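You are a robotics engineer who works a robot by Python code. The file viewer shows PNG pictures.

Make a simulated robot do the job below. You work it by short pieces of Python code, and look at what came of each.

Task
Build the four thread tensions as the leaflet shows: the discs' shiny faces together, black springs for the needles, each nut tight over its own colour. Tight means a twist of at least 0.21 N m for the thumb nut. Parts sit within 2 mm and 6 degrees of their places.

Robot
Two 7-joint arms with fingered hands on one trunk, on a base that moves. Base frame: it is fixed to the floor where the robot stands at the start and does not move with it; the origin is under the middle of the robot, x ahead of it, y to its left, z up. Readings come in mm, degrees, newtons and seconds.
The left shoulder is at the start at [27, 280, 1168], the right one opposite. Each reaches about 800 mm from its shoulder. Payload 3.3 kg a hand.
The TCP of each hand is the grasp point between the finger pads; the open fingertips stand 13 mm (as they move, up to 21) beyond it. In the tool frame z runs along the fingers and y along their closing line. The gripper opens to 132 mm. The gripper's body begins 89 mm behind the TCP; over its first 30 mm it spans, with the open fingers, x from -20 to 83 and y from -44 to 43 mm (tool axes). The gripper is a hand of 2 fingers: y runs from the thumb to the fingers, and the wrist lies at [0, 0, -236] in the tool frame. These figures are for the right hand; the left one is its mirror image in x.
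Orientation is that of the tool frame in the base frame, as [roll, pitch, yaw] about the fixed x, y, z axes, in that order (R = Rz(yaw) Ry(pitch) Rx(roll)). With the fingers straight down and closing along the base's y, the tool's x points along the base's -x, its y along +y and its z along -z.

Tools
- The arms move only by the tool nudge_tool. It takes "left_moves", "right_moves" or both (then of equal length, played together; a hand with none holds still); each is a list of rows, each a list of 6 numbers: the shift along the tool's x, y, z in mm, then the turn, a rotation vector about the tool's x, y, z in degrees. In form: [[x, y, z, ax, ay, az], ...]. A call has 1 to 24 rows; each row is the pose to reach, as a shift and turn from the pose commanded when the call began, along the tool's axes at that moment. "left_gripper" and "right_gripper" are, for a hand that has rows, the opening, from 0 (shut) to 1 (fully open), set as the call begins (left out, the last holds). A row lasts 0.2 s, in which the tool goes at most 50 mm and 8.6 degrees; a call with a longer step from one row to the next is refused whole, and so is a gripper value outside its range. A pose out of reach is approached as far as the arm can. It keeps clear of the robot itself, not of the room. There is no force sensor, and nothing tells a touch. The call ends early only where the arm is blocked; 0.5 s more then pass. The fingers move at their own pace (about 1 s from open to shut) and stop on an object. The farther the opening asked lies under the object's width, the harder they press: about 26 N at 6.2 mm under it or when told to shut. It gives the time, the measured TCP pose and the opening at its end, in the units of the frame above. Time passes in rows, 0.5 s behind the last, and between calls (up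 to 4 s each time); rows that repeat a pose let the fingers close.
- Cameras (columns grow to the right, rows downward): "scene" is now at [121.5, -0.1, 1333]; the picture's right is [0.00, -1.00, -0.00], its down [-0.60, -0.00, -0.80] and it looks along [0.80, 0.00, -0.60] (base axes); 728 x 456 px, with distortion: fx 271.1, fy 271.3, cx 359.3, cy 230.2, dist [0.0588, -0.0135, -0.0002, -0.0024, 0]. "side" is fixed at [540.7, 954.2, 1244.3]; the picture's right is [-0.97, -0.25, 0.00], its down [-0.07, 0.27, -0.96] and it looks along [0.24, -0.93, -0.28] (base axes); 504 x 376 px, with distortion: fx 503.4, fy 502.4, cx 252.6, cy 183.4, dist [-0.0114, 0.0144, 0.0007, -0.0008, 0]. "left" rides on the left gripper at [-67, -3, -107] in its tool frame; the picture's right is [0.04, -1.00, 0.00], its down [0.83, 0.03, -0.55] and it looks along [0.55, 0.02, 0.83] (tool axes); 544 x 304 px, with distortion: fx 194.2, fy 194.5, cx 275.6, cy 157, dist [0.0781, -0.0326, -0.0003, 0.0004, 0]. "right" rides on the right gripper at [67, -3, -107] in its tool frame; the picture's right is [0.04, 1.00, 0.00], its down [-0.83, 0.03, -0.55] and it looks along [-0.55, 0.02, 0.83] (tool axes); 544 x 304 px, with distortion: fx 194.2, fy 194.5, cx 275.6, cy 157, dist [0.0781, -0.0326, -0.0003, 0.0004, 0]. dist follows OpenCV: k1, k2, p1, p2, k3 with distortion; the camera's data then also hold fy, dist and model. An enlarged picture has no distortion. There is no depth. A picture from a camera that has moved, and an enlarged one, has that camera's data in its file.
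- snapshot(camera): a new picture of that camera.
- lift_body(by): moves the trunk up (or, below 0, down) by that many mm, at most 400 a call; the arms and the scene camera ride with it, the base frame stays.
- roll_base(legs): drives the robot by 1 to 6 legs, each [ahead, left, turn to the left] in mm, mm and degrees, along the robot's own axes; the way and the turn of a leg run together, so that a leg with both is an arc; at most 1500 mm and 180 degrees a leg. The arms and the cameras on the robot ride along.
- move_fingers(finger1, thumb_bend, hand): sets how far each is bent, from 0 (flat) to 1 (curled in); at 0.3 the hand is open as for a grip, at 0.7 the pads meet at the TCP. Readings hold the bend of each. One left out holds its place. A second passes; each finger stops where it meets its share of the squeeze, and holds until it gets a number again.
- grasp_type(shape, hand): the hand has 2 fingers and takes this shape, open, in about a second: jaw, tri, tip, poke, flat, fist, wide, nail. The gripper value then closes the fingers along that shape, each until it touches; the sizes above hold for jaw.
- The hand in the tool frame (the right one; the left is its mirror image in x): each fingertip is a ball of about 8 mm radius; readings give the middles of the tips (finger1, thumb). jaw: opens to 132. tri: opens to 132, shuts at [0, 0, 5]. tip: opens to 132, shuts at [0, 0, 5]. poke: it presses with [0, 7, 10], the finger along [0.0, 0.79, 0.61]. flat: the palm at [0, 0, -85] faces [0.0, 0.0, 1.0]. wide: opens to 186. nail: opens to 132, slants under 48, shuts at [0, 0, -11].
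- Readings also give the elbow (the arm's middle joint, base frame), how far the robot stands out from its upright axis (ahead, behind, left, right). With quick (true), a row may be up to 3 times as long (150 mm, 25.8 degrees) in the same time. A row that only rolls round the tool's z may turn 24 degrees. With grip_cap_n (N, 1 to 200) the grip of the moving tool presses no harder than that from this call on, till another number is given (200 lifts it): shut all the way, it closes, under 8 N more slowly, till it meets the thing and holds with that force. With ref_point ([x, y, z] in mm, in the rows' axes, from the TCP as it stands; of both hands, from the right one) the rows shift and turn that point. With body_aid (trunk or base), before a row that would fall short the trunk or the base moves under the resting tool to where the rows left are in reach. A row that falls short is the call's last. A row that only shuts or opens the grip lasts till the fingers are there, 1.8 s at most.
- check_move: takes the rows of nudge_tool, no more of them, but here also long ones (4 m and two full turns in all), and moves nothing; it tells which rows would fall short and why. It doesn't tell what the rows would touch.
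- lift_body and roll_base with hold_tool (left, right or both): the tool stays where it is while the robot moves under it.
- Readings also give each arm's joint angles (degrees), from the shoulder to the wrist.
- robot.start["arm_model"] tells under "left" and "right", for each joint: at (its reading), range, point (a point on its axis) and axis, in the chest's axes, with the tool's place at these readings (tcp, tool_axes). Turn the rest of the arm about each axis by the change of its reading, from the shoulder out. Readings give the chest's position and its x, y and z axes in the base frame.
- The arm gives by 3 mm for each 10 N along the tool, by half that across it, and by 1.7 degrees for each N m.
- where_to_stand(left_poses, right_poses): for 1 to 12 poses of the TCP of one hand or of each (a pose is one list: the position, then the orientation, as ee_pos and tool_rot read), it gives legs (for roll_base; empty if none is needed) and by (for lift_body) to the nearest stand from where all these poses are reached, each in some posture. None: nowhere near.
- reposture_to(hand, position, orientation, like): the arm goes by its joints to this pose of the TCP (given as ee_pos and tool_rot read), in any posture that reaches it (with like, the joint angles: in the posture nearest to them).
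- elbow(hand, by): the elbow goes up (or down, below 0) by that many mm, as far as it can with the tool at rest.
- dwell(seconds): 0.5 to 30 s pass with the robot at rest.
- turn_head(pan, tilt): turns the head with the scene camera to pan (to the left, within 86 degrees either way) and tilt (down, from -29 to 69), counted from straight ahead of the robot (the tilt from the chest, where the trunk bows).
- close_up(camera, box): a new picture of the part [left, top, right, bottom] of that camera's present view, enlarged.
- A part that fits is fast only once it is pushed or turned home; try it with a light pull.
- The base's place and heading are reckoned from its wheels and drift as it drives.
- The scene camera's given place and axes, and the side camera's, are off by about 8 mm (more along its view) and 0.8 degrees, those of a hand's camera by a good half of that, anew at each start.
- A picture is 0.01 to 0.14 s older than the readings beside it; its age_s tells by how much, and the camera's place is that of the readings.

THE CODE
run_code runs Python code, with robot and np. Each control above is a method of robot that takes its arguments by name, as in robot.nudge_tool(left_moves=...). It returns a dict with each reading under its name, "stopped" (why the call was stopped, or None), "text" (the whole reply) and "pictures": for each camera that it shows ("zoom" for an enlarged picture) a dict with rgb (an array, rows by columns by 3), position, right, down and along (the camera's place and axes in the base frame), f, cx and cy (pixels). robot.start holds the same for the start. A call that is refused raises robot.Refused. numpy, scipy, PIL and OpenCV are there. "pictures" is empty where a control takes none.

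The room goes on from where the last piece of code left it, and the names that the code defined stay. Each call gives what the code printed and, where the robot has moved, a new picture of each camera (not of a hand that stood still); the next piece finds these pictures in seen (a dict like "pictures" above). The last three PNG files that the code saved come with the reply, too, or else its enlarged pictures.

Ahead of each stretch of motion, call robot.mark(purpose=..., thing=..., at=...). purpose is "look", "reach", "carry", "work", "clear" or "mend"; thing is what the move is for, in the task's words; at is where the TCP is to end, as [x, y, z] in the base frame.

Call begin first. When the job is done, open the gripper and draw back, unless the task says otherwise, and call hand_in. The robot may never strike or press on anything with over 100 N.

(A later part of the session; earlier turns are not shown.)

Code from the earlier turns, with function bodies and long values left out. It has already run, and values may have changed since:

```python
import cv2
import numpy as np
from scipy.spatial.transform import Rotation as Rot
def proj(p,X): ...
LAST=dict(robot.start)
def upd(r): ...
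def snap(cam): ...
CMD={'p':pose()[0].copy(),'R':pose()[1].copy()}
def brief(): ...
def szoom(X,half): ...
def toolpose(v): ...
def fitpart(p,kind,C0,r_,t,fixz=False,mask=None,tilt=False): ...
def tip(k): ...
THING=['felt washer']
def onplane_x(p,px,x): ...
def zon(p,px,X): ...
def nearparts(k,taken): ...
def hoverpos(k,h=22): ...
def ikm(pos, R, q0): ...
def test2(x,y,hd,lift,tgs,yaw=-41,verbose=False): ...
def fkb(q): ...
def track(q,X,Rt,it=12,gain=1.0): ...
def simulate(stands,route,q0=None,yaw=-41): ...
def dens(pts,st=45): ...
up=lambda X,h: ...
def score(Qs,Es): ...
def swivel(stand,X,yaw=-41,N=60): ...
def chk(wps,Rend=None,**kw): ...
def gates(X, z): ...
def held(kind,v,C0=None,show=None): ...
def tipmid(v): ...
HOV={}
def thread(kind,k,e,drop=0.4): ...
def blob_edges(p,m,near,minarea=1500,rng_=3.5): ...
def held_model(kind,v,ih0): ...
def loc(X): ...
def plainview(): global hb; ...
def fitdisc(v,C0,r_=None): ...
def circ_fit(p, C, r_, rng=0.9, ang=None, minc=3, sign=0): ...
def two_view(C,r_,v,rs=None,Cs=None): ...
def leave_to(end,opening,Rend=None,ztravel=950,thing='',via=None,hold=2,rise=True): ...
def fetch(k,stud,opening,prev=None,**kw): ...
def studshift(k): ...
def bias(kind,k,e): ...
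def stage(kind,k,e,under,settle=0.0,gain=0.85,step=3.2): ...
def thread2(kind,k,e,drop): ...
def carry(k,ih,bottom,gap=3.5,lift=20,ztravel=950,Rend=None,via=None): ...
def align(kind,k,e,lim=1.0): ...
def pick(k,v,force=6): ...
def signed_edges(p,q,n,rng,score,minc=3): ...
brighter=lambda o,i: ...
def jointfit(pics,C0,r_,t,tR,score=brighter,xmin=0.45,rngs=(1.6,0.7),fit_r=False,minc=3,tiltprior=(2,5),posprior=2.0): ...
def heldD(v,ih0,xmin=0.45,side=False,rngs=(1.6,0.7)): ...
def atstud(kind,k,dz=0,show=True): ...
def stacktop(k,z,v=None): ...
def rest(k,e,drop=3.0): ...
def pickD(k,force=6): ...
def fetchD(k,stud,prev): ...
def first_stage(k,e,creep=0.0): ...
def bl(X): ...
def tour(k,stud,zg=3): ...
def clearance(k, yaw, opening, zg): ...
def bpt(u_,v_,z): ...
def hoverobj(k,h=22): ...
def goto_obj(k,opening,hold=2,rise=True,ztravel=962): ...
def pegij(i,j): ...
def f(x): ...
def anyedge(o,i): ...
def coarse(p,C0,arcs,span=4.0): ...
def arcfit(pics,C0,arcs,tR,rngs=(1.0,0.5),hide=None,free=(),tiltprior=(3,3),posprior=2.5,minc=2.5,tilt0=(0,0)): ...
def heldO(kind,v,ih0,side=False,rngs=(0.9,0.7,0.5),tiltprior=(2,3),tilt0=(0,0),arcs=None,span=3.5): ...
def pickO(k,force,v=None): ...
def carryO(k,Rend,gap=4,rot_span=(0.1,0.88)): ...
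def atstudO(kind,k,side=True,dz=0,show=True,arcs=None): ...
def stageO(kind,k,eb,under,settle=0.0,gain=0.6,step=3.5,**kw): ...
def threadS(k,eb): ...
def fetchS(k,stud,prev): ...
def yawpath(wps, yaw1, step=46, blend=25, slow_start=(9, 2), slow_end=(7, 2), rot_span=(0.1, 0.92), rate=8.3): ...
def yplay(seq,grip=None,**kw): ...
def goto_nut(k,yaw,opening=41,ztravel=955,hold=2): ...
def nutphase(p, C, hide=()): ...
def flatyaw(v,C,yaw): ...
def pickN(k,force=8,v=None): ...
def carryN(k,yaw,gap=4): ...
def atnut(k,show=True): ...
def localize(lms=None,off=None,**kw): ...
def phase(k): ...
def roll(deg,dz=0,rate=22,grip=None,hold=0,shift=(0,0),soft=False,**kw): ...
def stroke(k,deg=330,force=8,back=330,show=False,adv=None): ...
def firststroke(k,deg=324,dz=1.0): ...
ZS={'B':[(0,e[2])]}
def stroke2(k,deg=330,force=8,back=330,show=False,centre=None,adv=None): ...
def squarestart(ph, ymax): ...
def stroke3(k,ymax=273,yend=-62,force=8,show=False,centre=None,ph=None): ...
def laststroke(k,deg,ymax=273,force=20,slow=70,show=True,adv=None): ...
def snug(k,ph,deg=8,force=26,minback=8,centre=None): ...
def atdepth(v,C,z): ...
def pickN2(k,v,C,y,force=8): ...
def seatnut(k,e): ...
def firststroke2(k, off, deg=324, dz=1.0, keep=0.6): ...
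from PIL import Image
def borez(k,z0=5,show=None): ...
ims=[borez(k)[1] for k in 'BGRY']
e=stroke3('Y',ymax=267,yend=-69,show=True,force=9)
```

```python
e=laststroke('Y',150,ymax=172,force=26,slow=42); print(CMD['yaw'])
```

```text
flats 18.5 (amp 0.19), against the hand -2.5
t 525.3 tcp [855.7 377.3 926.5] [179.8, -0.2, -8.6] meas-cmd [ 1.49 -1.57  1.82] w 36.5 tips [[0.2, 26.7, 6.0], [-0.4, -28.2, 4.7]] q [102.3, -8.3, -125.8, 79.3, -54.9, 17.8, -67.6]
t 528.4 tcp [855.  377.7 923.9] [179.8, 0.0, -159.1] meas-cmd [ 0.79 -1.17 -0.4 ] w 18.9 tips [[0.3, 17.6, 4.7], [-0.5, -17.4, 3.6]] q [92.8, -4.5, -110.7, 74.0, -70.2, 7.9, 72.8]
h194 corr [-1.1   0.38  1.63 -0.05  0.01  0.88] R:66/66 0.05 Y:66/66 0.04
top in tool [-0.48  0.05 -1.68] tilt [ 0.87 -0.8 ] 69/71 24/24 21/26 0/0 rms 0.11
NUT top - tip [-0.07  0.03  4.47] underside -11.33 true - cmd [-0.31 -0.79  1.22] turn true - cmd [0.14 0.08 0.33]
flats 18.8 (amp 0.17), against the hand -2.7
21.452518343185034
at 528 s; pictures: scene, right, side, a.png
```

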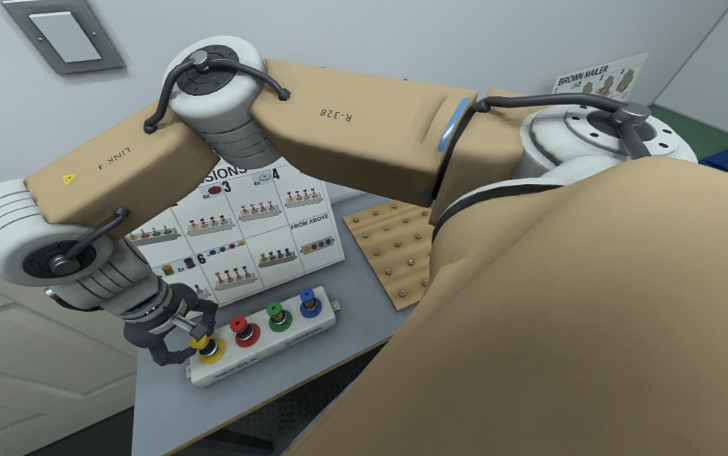

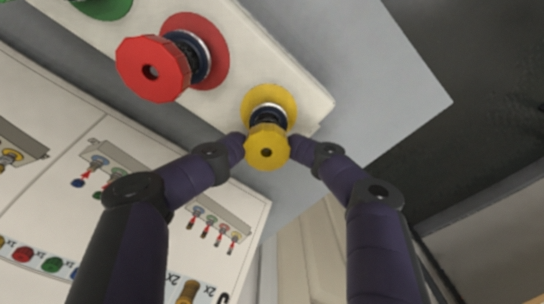

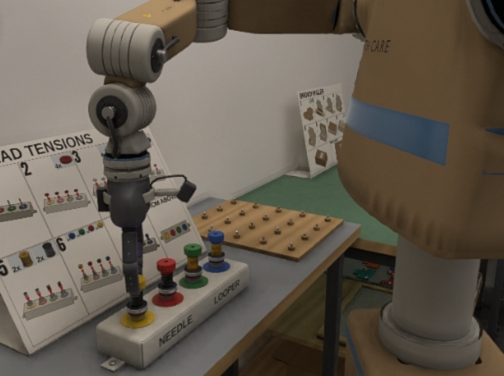

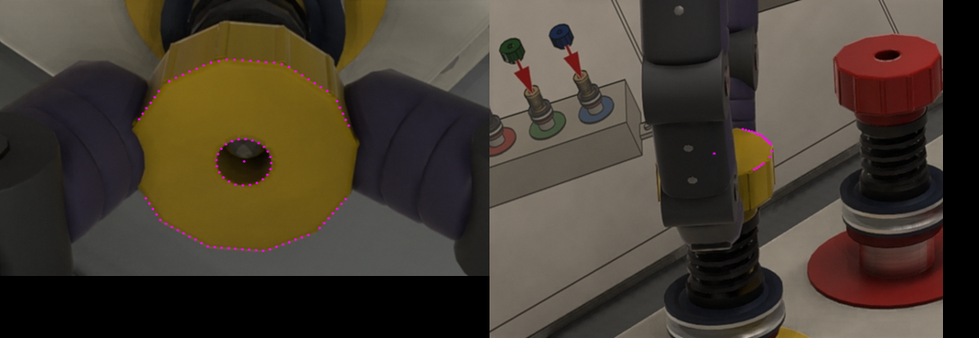

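```python
robot.mark(purpose='work',thing=THING[0],at=[float(x) for x in CMD['p']])
roll(18,dz=0.04,rate=6)
e=atnut('Y',True); phase('Y'); print(LAST['right_tool_rot'],CMD['yaw'])
```

```text
t 529.2 tcp [855.  377.4 923.9] [179.9, -0.1, -176.5] meas-cmd [ 0.79 -1.47 -0.36] w 18.8 tips [[0.3, 17.6, 4.7], [-0.5, -17.4, 3.6]] q [93.1, -4.3, -110.4, 74.5, -70.5, 7.9, 90.4]
h195 corr [-0.92  0.72  1.68 -0.02 -0.02  0.81] G:65/65 0.03 R:67/67 0.05 Y:62/62 0.04
top in tool [-0.31  0.19 -1.7 ] tilt [ 0.96 -0.69] 66/69 24/24 25/34 14/14 rms 0.12
NUT top - tip [-0.04  0.07  4.54] underside -11.26 true - cmd [-0.13 -0.74  1.32] turn true - cmd [0.07 0.09 0.86]
flats 1.8 (amp 0.19), against the hand -1.7
[179.9, -0.1, -176.5] 3.4525183431850337
at 529 s; pictures: scene, right, side, a.png
```

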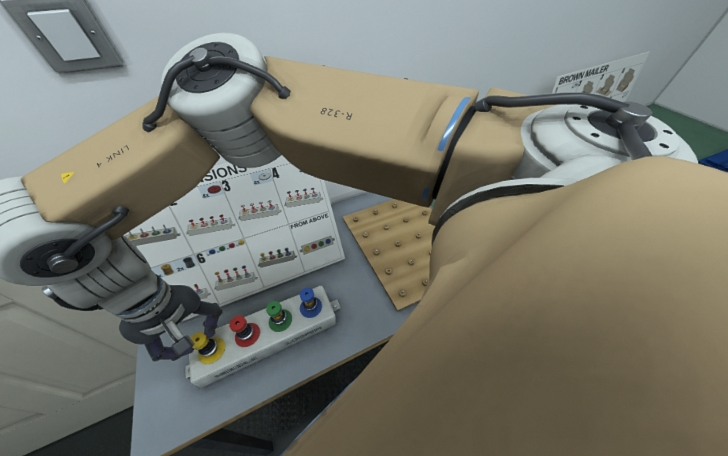

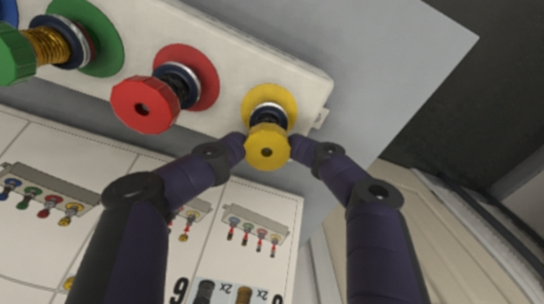

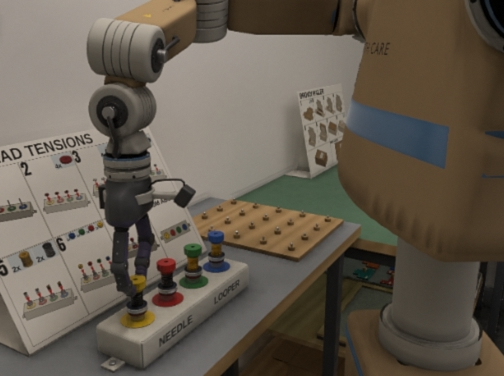

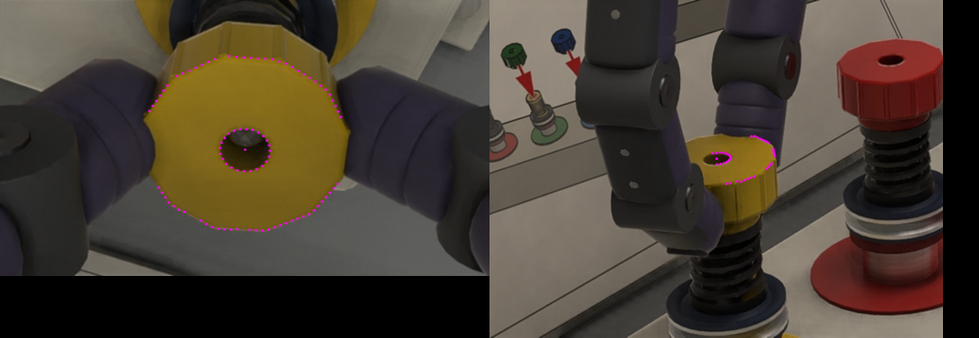

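```python
robot.mark(purpose='work',thing=THING[0],at=[float(x) for x in CMD['p']])
roll(12,dz=0.02,rate=6)
e=atnut('Y',True); phase('Y'); print(LAST['right_tool_rot'],CMD['yaw'])
```

```text
t 530.1 tcp [855.2 377.4 923.8] [179.6, 0.0, 171.4] meas-cmd [ 0.99 -1.47 -0.44] w 18.8 tips [[0.3, 17.6, 4.7], [-0.5, -17.4, 3.6]] q [93.6, -4.4, -111.6, 74.8, -69.2, 8.6, 103.1]
h196 corr [-1.14  0.83  1.63 -0.13  0.03  0.02] G:62/62 0.04 R:66/66 0.05 Y:66/66 0.04
top in tool [-0.32  0.09 -1.71] tilt [ 0.6  -1.02] 66/69 24/24 27/40 22/24 rms 0.12
NUT top - tip [-0.02 -0.01  4.4 ] underside -11.40 true - cmd [-0.15 -0.64  1.19] turn true - cmd [ 0.26 -0.02 -0.03]
flats 19.3 (amp 0.19), against the hand -2.2
[179.6, 0.0, 171.4] -8.547481656814966
at 530 s; pictures: scene, right, side, a.png
```

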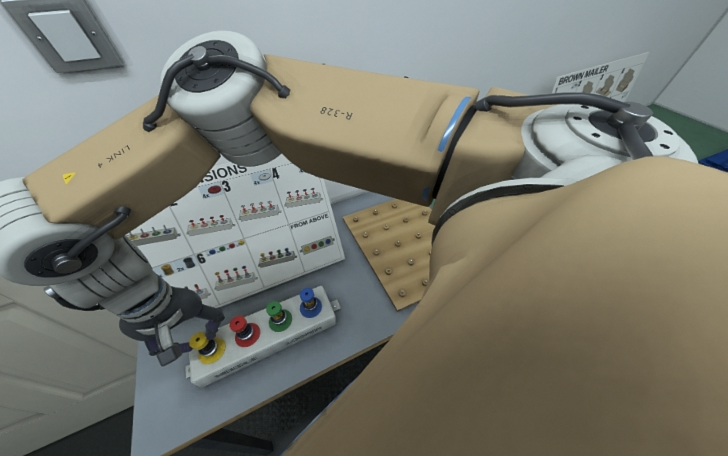

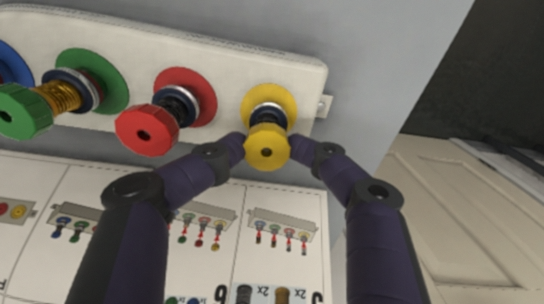

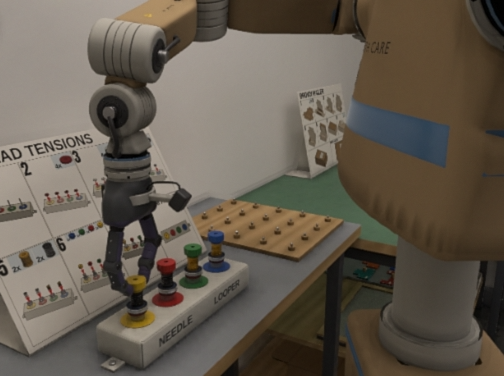

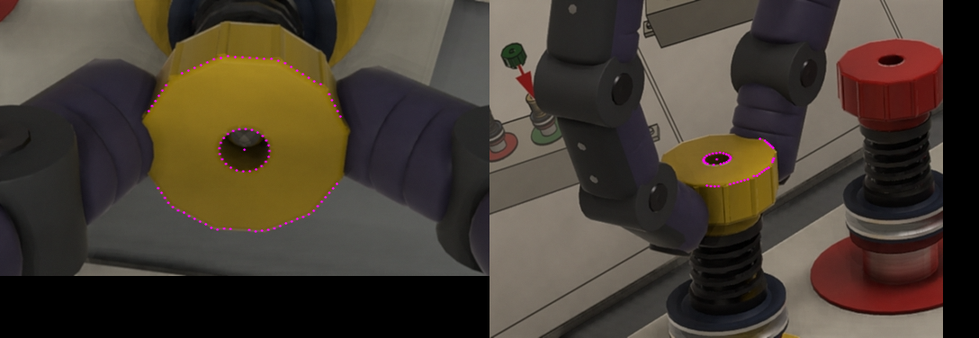

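```python
LOG=[]
def rec(k,show=False):
    e=atnut(k,show); ph=phase(k); rl=(LAST['right_tool_rot'][2]-180-CMD['yaw']+180)%360-180
    tp,tR=toolpose(HOV['v']); lag=np.degrees(Rot.from_matrix(tR@CMD['R'].T).as_rotvec())[2]
    LOG.append((k,round(float(CMD['yaw']),1),round(float(ph),1),round(float((ph-CMD['yaw']+15)%30-15),1),round(float(rl),2),round(float(lag),2),np.round(HOV['ih'],1))); return LOG[-1]
robot.mark(purpose='work',thing=THING[0],at=[float(x) for x in CMD['p']])
roll(22,dz=0.05,rate=7.5)
print(rec('Y',True)); z,im=borez('Y')
```

```text
t 531.0 tcp [855.2 377.4 923.7] [179.9, -0.2, 149.4] meas-cmd [ 0.99 -1.47 -0.49] w 18.8 tips [[0.3, 17.6, 4.7], [-0.5, -17.4, 3.6]] q [93.3, -4.4, -111.0, 74.6, -69.9, 8.1, 124.7]
h197 corr [-0.8   0.83  1.58 -0.   -0.01  0.7 ] B:43/43 0.03 G:49/49 0.03 R:51/51 0.04 Y:69/69 0.03
top in tool [-0.29  0.04 -1.38] tilt [ 0.11 -0.6 ] 64/71 24/24 47/57 7/15 rms 0.11
NUT top - tip [ 0.27 -0.15  3.92] underside -11.88 true - cmd [ 0.19 -0.63  1.09] turn true - cmd [0.19 0.11 0.65]
flats 28.9 (amp 0.17), against the hand -0.5
('Y', -30.5, 28.9, -0.5, -0.05, 0.65, array([-0.3,  0. , -1.4]))
Y top - tip 4.45 side off 0.07 bore 7.0 x 2.9
at 531 s; pictures: scene, right, side, a.png
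```

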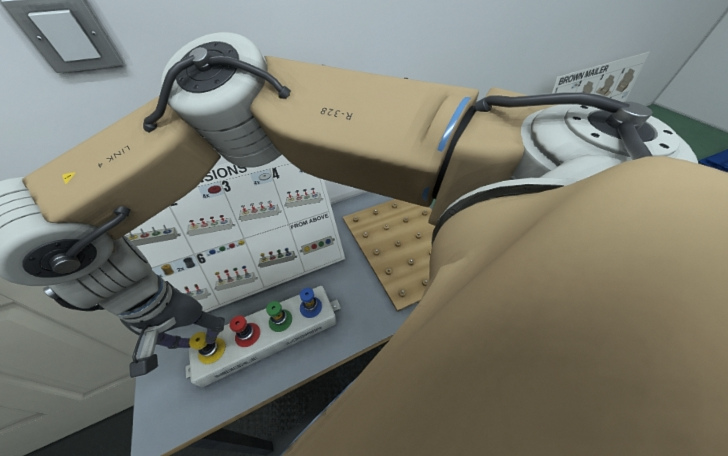

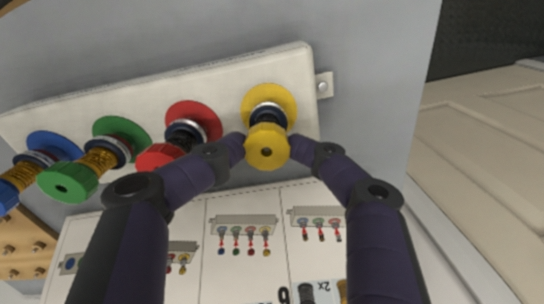

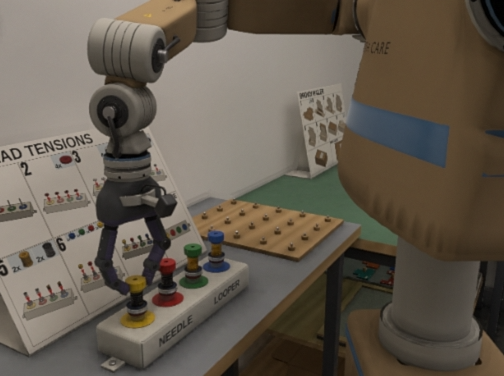

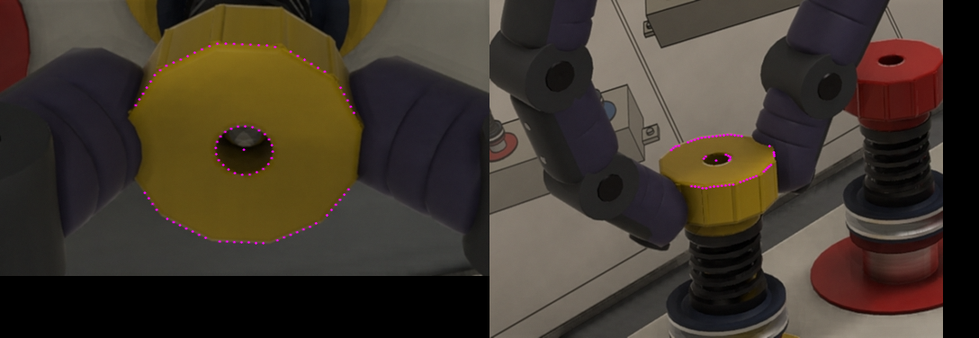

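```python
robot.mark(purpose='work',thing=THING[0],at=[float(x) for x in CMD['p']])
roll(12,dz=0.02,rate=6)
print(rec('Y',True)); z,im=borez('Y')
```

```text
t 531.7 tcp [855.  377.5 923.8] [179.8, -0.3, 137.4] meas-cmd [ 0.79 -1.37 -0.37] w 18.8 tips [[0.3, 17.6, 4.7], [-0.5, -17.4, 3.6]] q [92.6, -4.4, -110.5, 74.3, -70.3, 7.4, 136.4]
h198 corr [-0.69  0.9   1.42 -0.13  0.03  0.18] B:39/39 0.03 G:43/43 0.02 R:44/44 0.05 Y:67/67 0.02
top in tool [-0.65 -0.01 -1.3 ] tilt [-0.08 -0.71] 59/69 24/24 57/62 6/17 rms 0.11
NUT top - tip [ 0.38 -0.32  3.77] underside -12.03 true - cmd [ 0.1  -0.47  1.04] turn true - cmd [0.22 0.12 0.13]
flats 17.6 (amp 0.18), against the hand 0.2
('Y', -42.5, 17.6, 0.2, -0.05, 0.13, array([-0.7, -0. , -1.3]))
Y top - tip 4.45 side off 0.13 bore 7.0 x 2.9
at 532 s; pictures: scene, right, side, a.png
```

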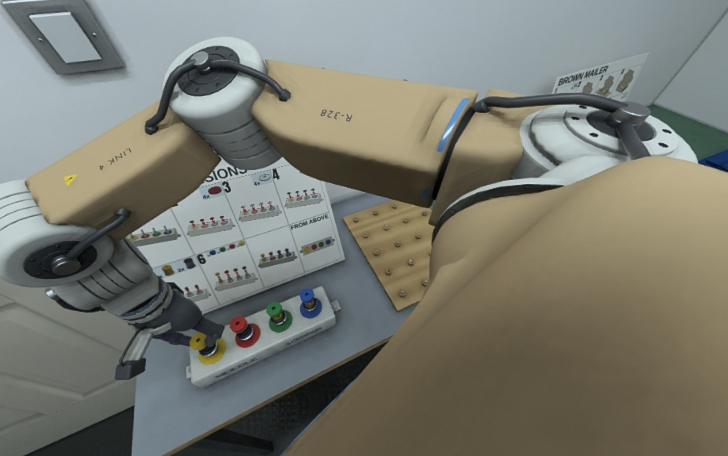

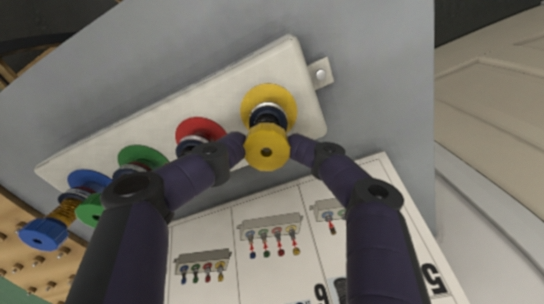

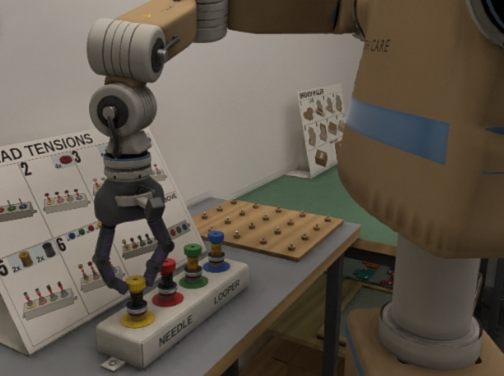

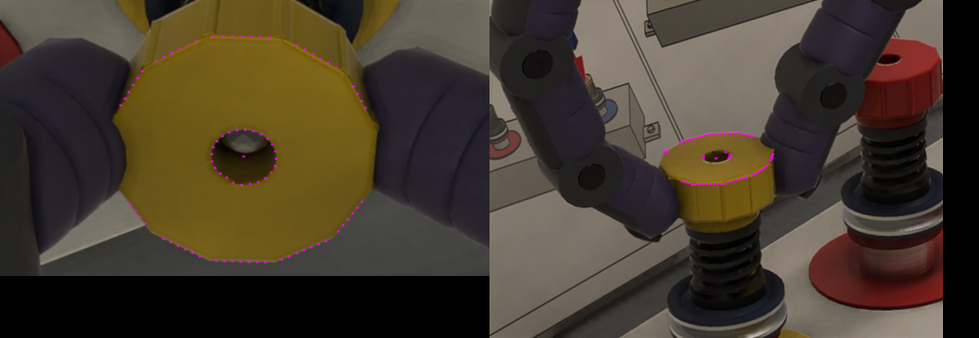

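```python
robot.mark(purpose='work',thing=THING[0],at=[float(x) for x in CMD['p']])
roll(24,dz=0.04,rate=8)
print(rec('Y',True)); z,im=borez('Y')
```

```text
t 532.7 tcp [855.  377.5 923.8] [179.7, -0.1, 113.7] meas-cmd [ 0.79 -1.37 -0.33] w 18.9 tips [[0.3, 17.6, 4.7], [-0.5, -17.4, 3.6]] q [89.8, -3.8, -105.5, 72.8, -74.8, 3.7, 157.6]
h199 corr [-0.83  0.98  1.51 -0.01  0.    0.97] R:16/16 0.03 Y:69/69 0.03
top in tool [-0.63  0.03 -1.22] tilt [ 0.1  -0.55] 57/70 24/24 60/67 6/16 rms 0.10
NUT top - tip [ 0.05 -0.34  3.79] underside -12.01 true - cmd [-0.04 -0.38  1.18] turn true - cmd [ 0.2  -0.23  1.22]
flats 26.5 (amp 0.17), against the hand 3.0
('Y', -66.5, 26.5, 3.0, 0.25, 1.22, array([-0.6,  0. , -1.2]))
Y top - tip 4.40 side off 0.15 bore 7.0 x 3.0
at 533 s; pictures: scene, right, side, a.png
```

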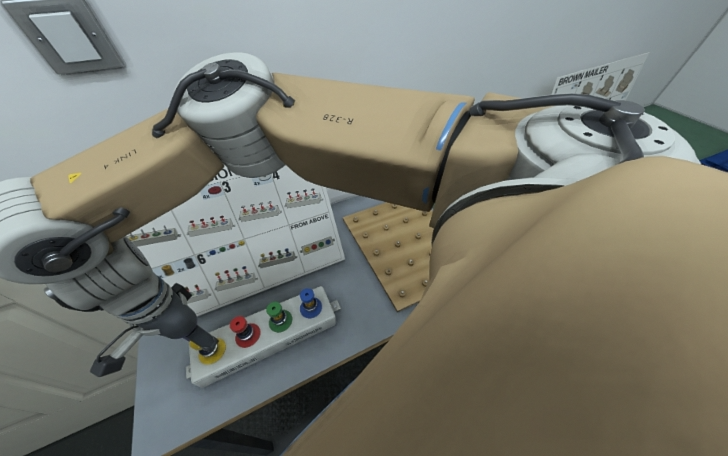

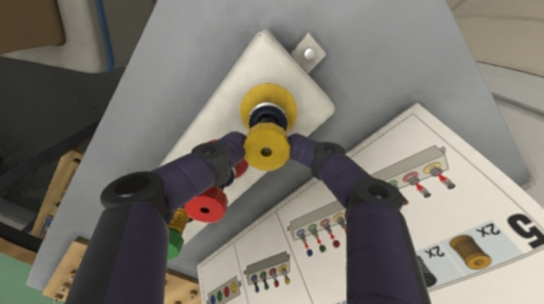

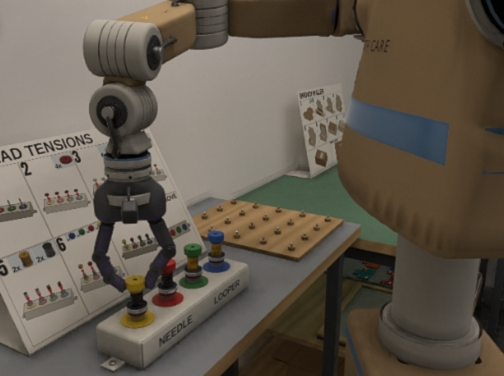

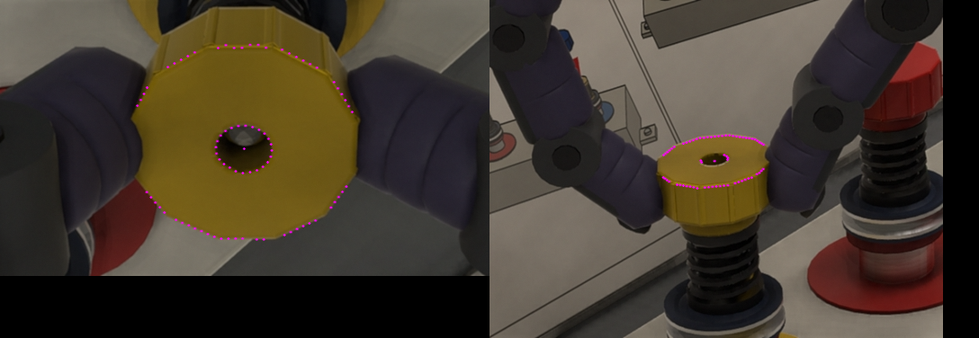

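```python
robot.mark(purpose='work',thing=THING[0],at=[float(x) for x in CMD['p']])
roll(10,dz=0.0,rate=5)
print(rec('Y',True)); z,im=borez('Y')
```

```text
t 533.4 tcp [854.9 377.5 923.8] [179.8, -0.1, 103.9] meas-cmd [ 0.69 -1.37 -0.33] w 18.9 tips [[0.3, 17.6, 4.7], [-0.5, -17.4, 3.6]] q [88.7, -3.6, -103.5, 72.0, -76.5, 2.2, 166.4]
h200 corr [-0.52  0.92  1.52 -0.03  0.    0.58] B:24/24 0.02 G:14/14 0.04 R:12/12 0.03 Y:69/69 0.03
top in tool [-0.45 -0.05 -1.22] tilt [ 0.22 -0.4 ] 56/70 24/24 60/64 7/18 rms 0.10
NUT top - tip [ 0.03 -0.3   3.79] underside -12.01 true - cmd [ 0.17 -0.45  1.18] turn true - cmd [ 0.11 -0.17  1.03]
flats 17.9 (amp 0.20), against the hand 4.4
('Y', -76.5, 17.9, 4.4, 0.45, 1.03, array([-0.5, -0. , -1.2]))
Y top - tip 4.35 side off 0.11 bore 7.0 x 3.0
at 533 s; pictures: scene, right, side, a.png
```

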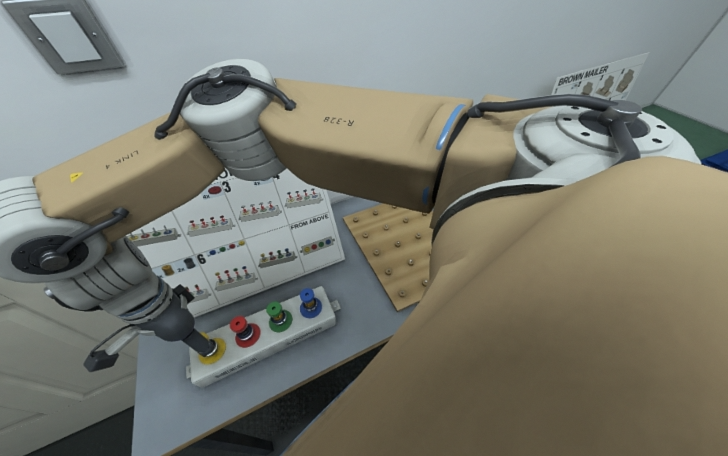

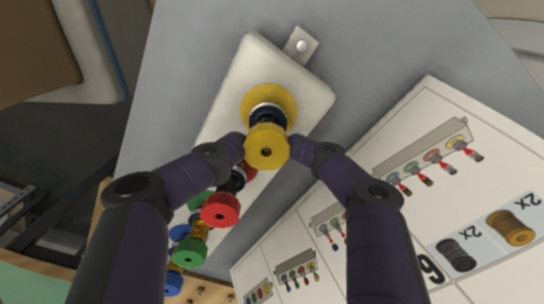

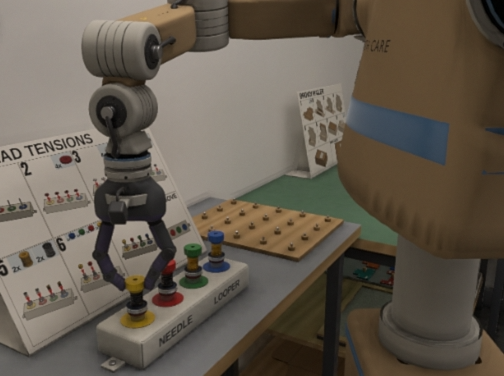

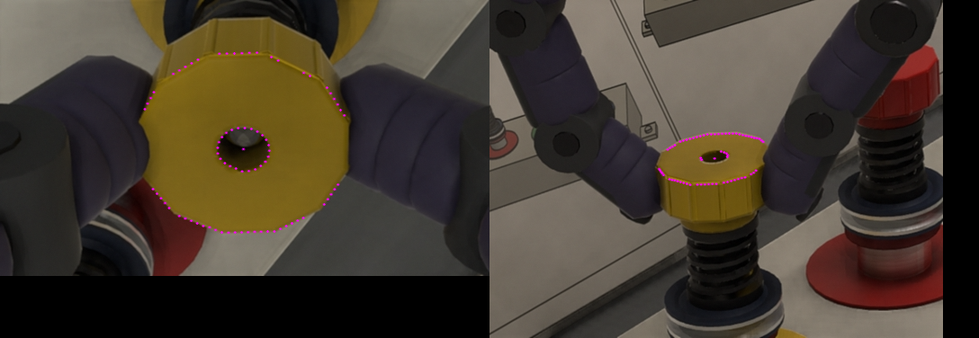

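```python
p=snap('right'); print({k:v for k,v in p.items() if k not in('rgb',)})
robot.mark(purpose='work',thing=THING[0],at=[float(x) for x in CMD['p']])
r=robot.dwell(seconds=0.5); upd(r); brief()
print(rec('Y',False)); p=snap('right'); print(p.get('age_s'))
```

```text
{'position': array([ 838.2,  443.3, 1032.3]), 'right': array([0.96, 0.28, 0.  ]), 'down': array([ 0.23, -0.8 ,  0.55]), 'along': array([ 0.16, -0.53, -0.83]), 'f': 194.2, 'cx': 275.6, 'cy': 157.0, 'fy': 194.5, 'dist': array([ 0.08, -0.03, -0.  ,  0.  ,  0.  ]), 'model': 'radial', 'age_s': 0.112}
t 533.9 tcp [854.9 377.5 923.8] [179.8, -0.1, 104.0] meas-cmd [ 0.69 -1.37 -0.33] w 18.9 tips [[0.3, 17.6, 4.7], [-0.5, -17.4, 3.6]] q [88.7, -3.7, -103.5, 72.0, -76.5, 2.2, 166.3]
h201 corr [-0.59  0.98  1.52 -0.04  0.    0.02] B:31/31 0.03 G:14/14 0.04 R:12/12 0.04 Y:69/69 0.03
top in tool [-0.59  0.02 -1.19] tilt [ 0.19 -0.42] 59/71 24/24 60/63 7/18 rms 0.10
NUT top - tip [ 0.06 -0.36  3.76] underside -12.04 true - cmd [ 0.11 -0.39  1.18] turn true - cmd [ 0.11 -0.17  0.57]
flats 17.6 (amp 0.19), against the hand 4.1
('Y', -76.5, 17.6, 4.1, 0.55, 0.57, array([-0.6,  0. , -1.2]))
0.088
at 534 s; pictures: scene, side, 1935_zoom.png, 1936_zoom.png, 1937_zoom.png
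```

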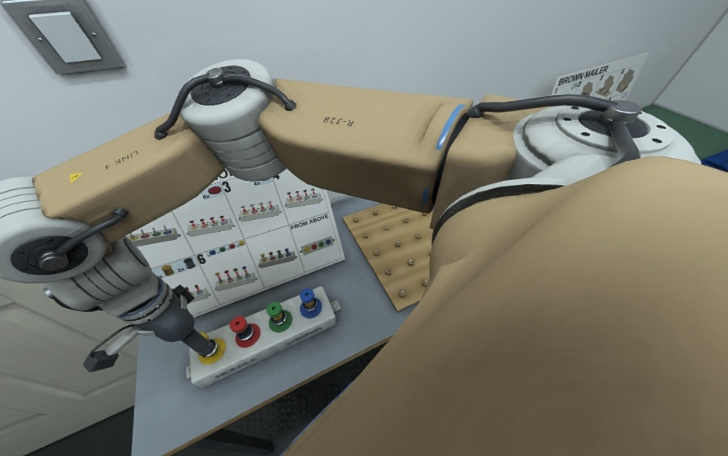

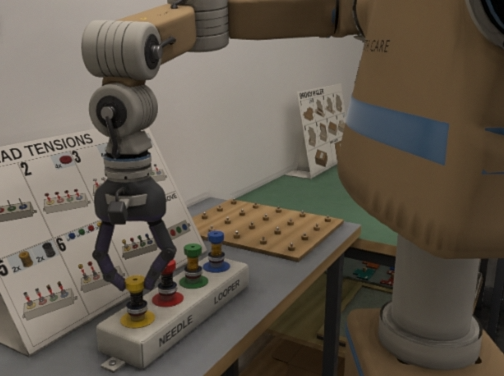

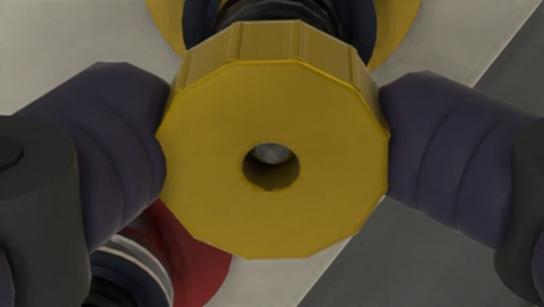

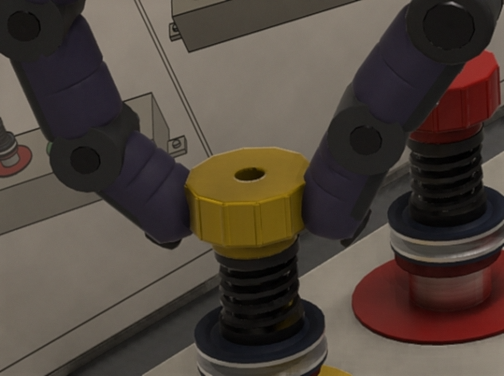

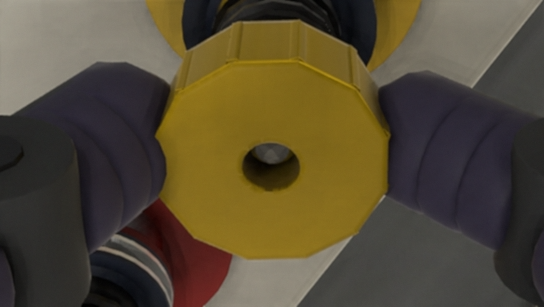

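```python
def rlag(): return (LAST['right_tool_rot'][2]-180-CMD['yaw']+180)%360-180
a=rlag(); q0=np.array(LAST['right_joint angles'])
robot.mark(purpose='clear',thing=THING[0],at=[float(x) for x in CMD['p']])
yplay([(CMD['p'].copy(),CMD['yaw'])],grip=41/132)
print(rec('Y',False)); print('spring-back',a-rlag(),'-> N m',(a-rlag())/1.7,np.array(LAST['right_joint angles'])-q0,'by pictures',(LOG[-2][5]-LOG[-1][5])/1.7)
```

```text
t 534.9 tcp [855.8 377.9 925.1] [179.8, -0.1, 103.4] meas-cmd [ 1.59 -0.97  0.97] w 42.1 tips [[-0.3, 29.0, 5.5], [-0.2, -28.9, 5.6]] q [88.7, -3.7, -103.4, 71.8, -76.7, 2.3, 166.8]
h202 corr [-1.78  0.32  0.92 -0.11  0.03 -0.04] B:32/32 0.03 G:34/34 0.04 R:21/21 0.04 Y:70/70 0.03
top in tool [-0.08  0.31 -1.11] tilt [-0.12  0.65] 69/92 24/24 59/69 24/24 rms 0.12
NUT top - tip [-0.07 -0.06  4.39] underside -11.41 true - cmd [-0.18 -0.65  1.88] turn true - cmd [ 0.03 -0.14 -0.09]
flats 19.1 (amp 0.19), against the hand 5.6
('Y', -76.5, 19.1, 5.6, -0.05, -0.09, array([-0.1,  0.3, -1.1]))
spring-back 0.5999999999999943 -> N m 0.3529411764705849 [ 0.   0.   0.1 -0.2 -0.2  0.1  0.5] by pictures 0.388235294117647
at 535 s; pictures: scene, right, side, 1947_zoom.png, 1948_zoom.png, 1949_zoom.png
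```

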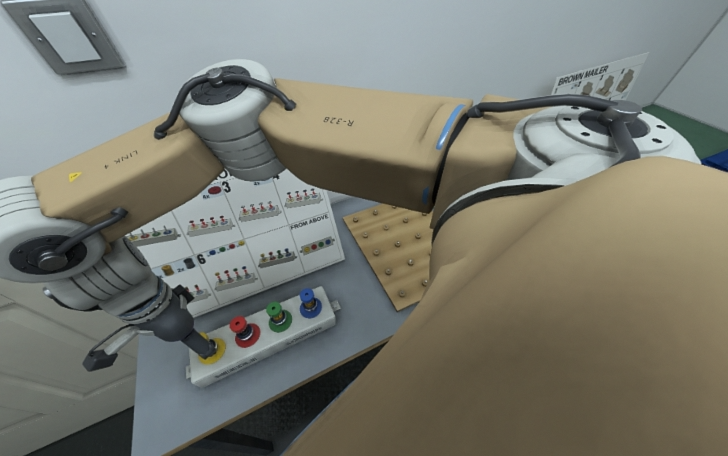

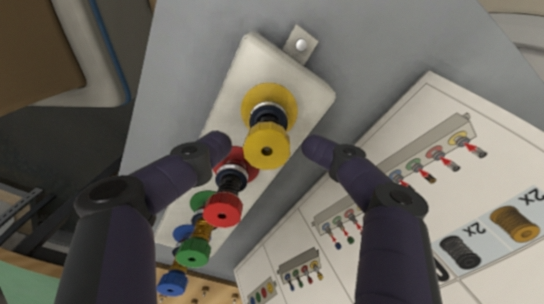

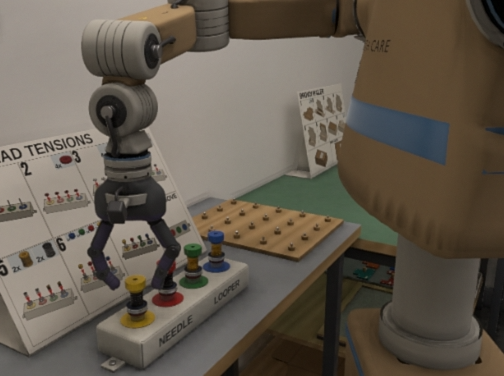

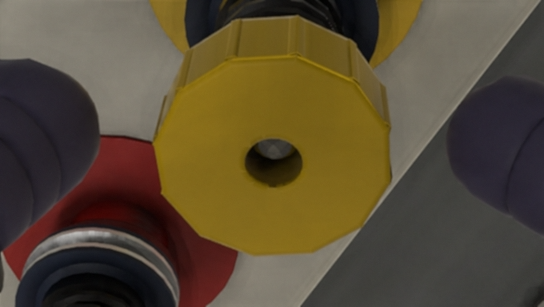

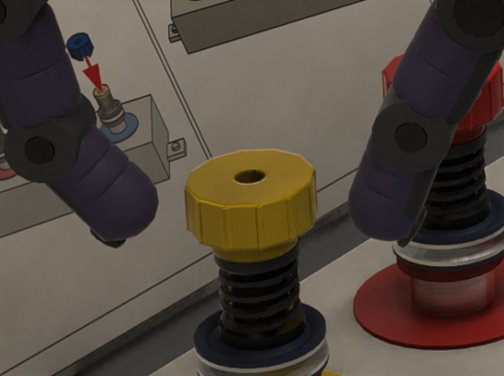

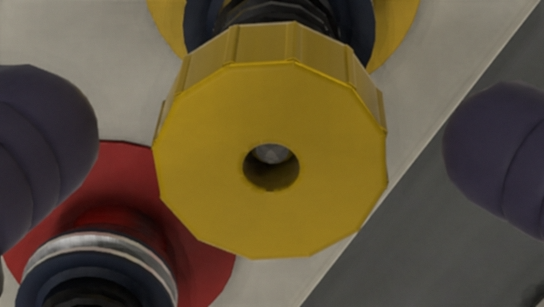

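```python
def overto(k,yaw,off,z):
    end=np.r_[tip(k)[:2]-np.array(off),z]; zt=951
    robot.mark(purpose='reach',thing=THING[0],at=[float(x) for x in end])
    yplay(yawpath([np.r_[CMD['p'][:2],zt],np.r_[end[:2],zt],end],yaw,blend=[10,10],slow_start=(9,2),slow_end=(6,4),rot_span=(0.12,0.88)))
    HOV['ih']=np.array([0,0,-0.8]); return rec(k,True)
THING[0]='red thumb nut'
print(overto('R',-25.5,(-0.1,-0.7),924.9))
```

```text
t 537.1 tcp [837.  313.6 925.2] [-179.8, 0.3, 154.5] meas-cmd [ 0.54 -2.11  0.3 ] w 41.3 tips [[-0.3, 29.0, 5.5], [-0.2, -28.9, 5.6]] q [95.7, 7.6, -112.5, 95.9, -68.0, 2.8, 127.5]
h203 corr [-0.69  0.72  1.59 -0.   -0.01  0.06] B:51/51 0.04 G:45/45 0.03 R:67/67 0.04 Y:66/66 0.03
top in tool [ 0.5   0.62 -0.59] tilt [-1.24  0.8 ] 78/89 24/24 68/83 24/24 rms 0.12
NUT top - tip [-0.23  0.09  4.63] underside -11.17 true - cmd [-0.15 -1.39  1.89] turn true - cmd [-0.31 -0.19  0.06]
flats 2.7 (amp 0.20), against the hand -1.8
('R', -25.5, 2.7, -1.8, 0.0, 0.06, array([ 0.5,  0.6, -0.6]))
at 537 s; pictures: scene, right, side, a.png
```

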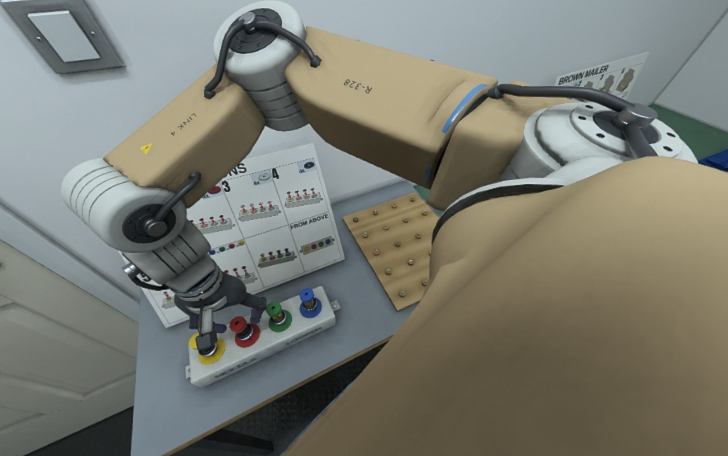

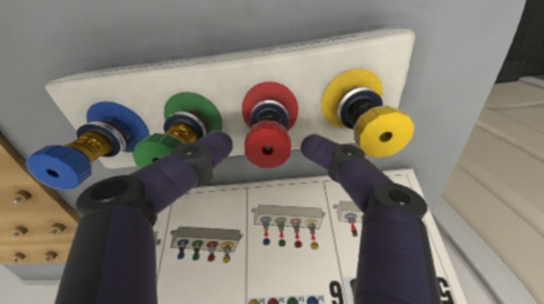

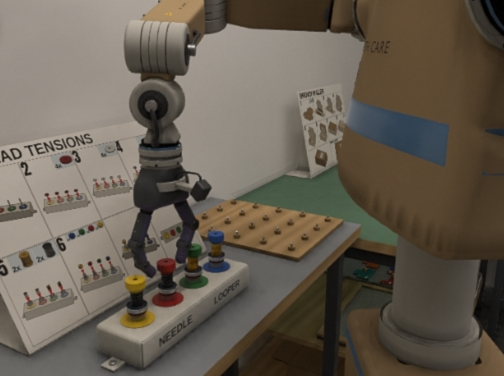

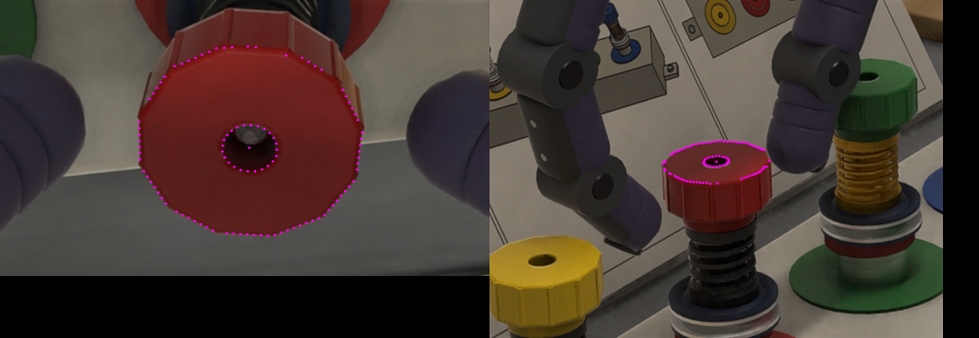

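```python
robot.mark(purpose='work',thing=THING[0],at=[float(x) for x in CMD['p']])
roll(14,rate=4.7,grip=0,hold=3,grip_cap_n=200)
print(rec('R',True))
```

```text
t 539.5 tcp [836.6 313.6 924.7] [-179.9, 0.0, 140.8] meas-cmd [ 0.14 -2.11 -0.2 ] w 21.6 tips [[-0.6, 18.1, 5.4], [-0.4, -16.3, 4.5]] q [95.8, 8.0, -111.6, 96.1, -68.6, 2.9, 141.0]
h204 corr [-0.19  0.64  1.64  0.08 -0.03  0.2 ] B:44/44 0.02 G:46/46 0.02 R:67/67 0.04 Y:68/68 0.03
top in tool [ 0.79  0.61 -1.  ] tilt [-0.46  1.27] 54/66 24/24 55/59 24/24 rms 0.11
NUT top - tip [-0.18  0.21  4.61] underside -11.19 true - cmd [-0.05 -1.47  1.44] turn true - cmd [0.   0.03 0.5 ]
flats 26.2 (amp 0.19), against the hand 5.7
('R', -39.5, 26.2, 5.7, 0.3, 0.5, array([ 0.8,  0.6, -1. ]))
at 540 s; pictures: scene, right, side, a.png
```

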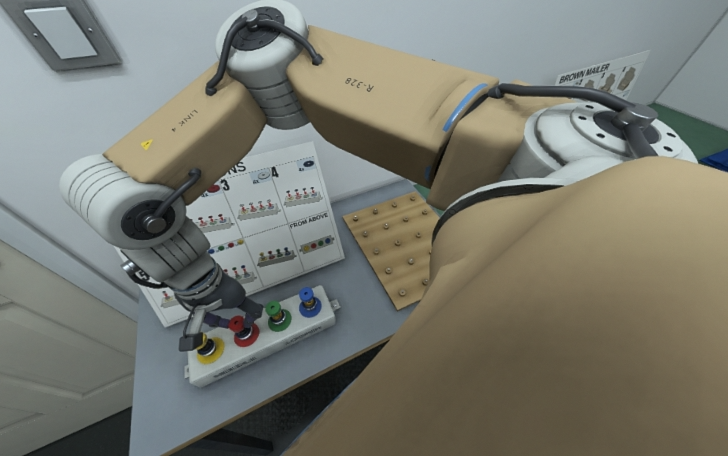

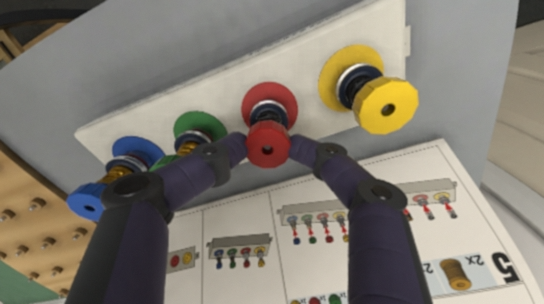

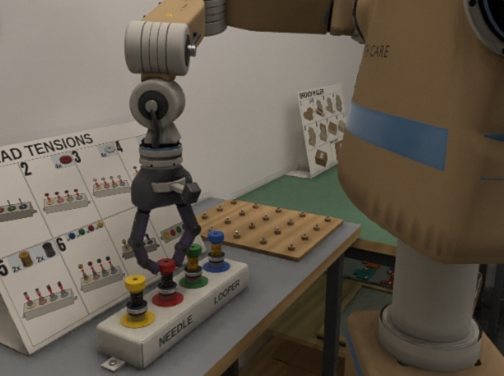

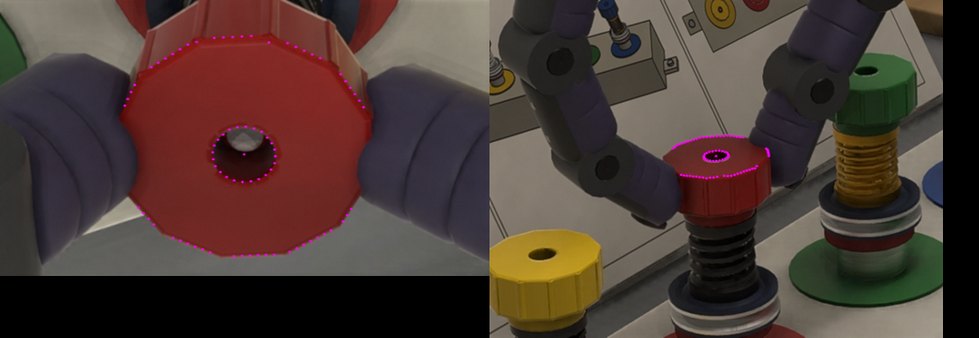

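```python
robot.mark(purpose='work',thing=THING[0],at=[float(x) for x in CMD['p']])
p0=CMD['p'].copy(); y0=CMD['yaw']
yplay([(p0,y0-a) for a in (5,9,10)])
print(rec('R',True))
```

```text
t 540.4 tcp [836.2 313.8 925. ] [180.0, 0.0, 131.0] meas-cmd [-0.26 -1.91  0.1 ] w 21.5 tips [[-0.6, 18.1, 5.4], [-0.4, -16.3, 4.5]] q [94.7, 8.4, -109.9, 95.9, -70.3, 2.1, 150.4]
h205 corr [-0.09  0.71  1.33  0.04 -0.02  0.07] B:32/32 0.03 G:41/41 0.02 R:68/68 0.04 Y:66/66 0.03
top in tool [ 0.56  0.56 -1.06] tilt [-0.14  1.51] 54/64 24/24 63/67 24/24 rms 0.11
NUT top - tip [-0.2   0.28  4.65] underside -11.15 true - cmd [-0.35 -1.21  1.43] turn true - cmd [ 0.04 -0.02  0.57]
flats 18.3 (amp 0.21), against the hand 7.8
('R', -49.5, 18.3, 7.8, 0.5, 0.57, array([ 0.6,  0.6, -1.1]))
at 540 s; pictures: scene, right, side, a.png
```

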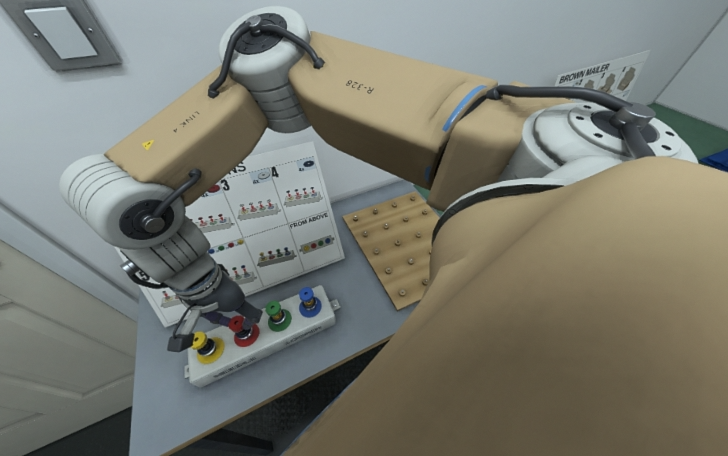

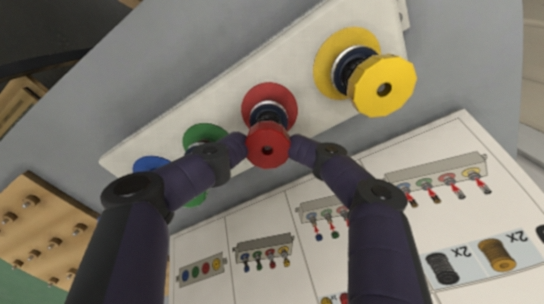

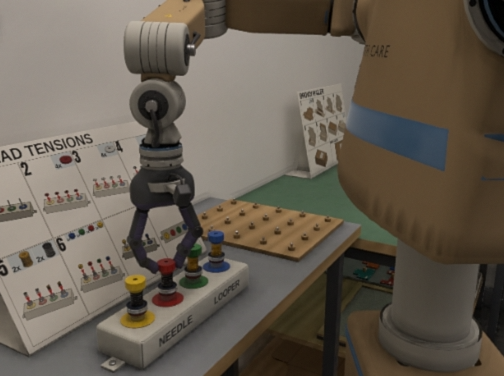

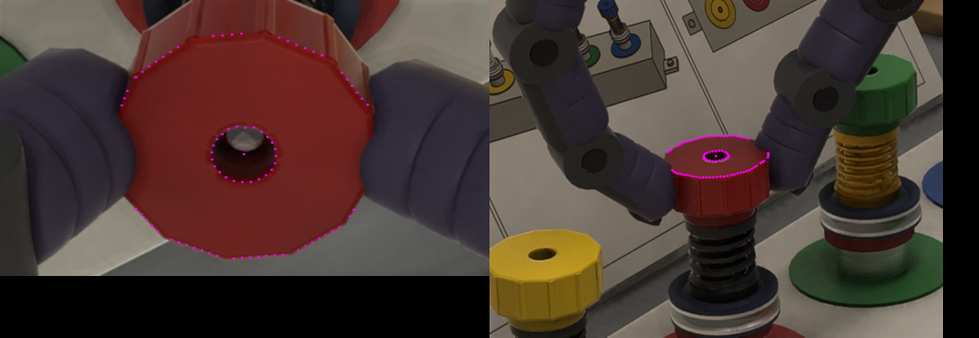

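```python
robot.mark(purpose='work',thing=THING[0],at=[float(x) for x in CMD['p']])
p0=CMD['p'].copy(); y0=CMD['yaw']
yplay([(p0,y0-a) for a in (5,9,10)])
print(rec('R',True))
```

```text
t 541.3 tcp [836.9 314.5 925.6] [180.0, -0.1, 120.8] meas-cmd [ 0.44 -1.21  0.7 ] w 21.5 tips [[-0.6, 18.1, 5.4], [-0.5, -17.7, 4.5]] q [93.7, 8.7, -108.3, 95.5, -71.9, 1.3, 159.8]
h206 corr [-0.85  0.23  0.94 -0.02 -0.01  0.29] G:35/35 0.03 R:69/69 0.04 Y:63/63 0.04
top in tool [ 0.22  0.42 -0.75] tilt [-0.   1.5] 52/67 24/24 66/70 24/24 rms 0.11
NUT top - tip [-0.06  0.13  4.55] underside -11.25 true - cmd [-0.41 -0.98  1.64] turn true - cmd [0.07 0.04 0.59]
flats 10.8 (amp 0.19), against the hand 10.3
('R', -59.5, 10.8, 10.3, 0.3, 0.59, array([ 0.2,  0.4, -0.8]))
at 541 s; pictures: scene, right, side, a.png
```

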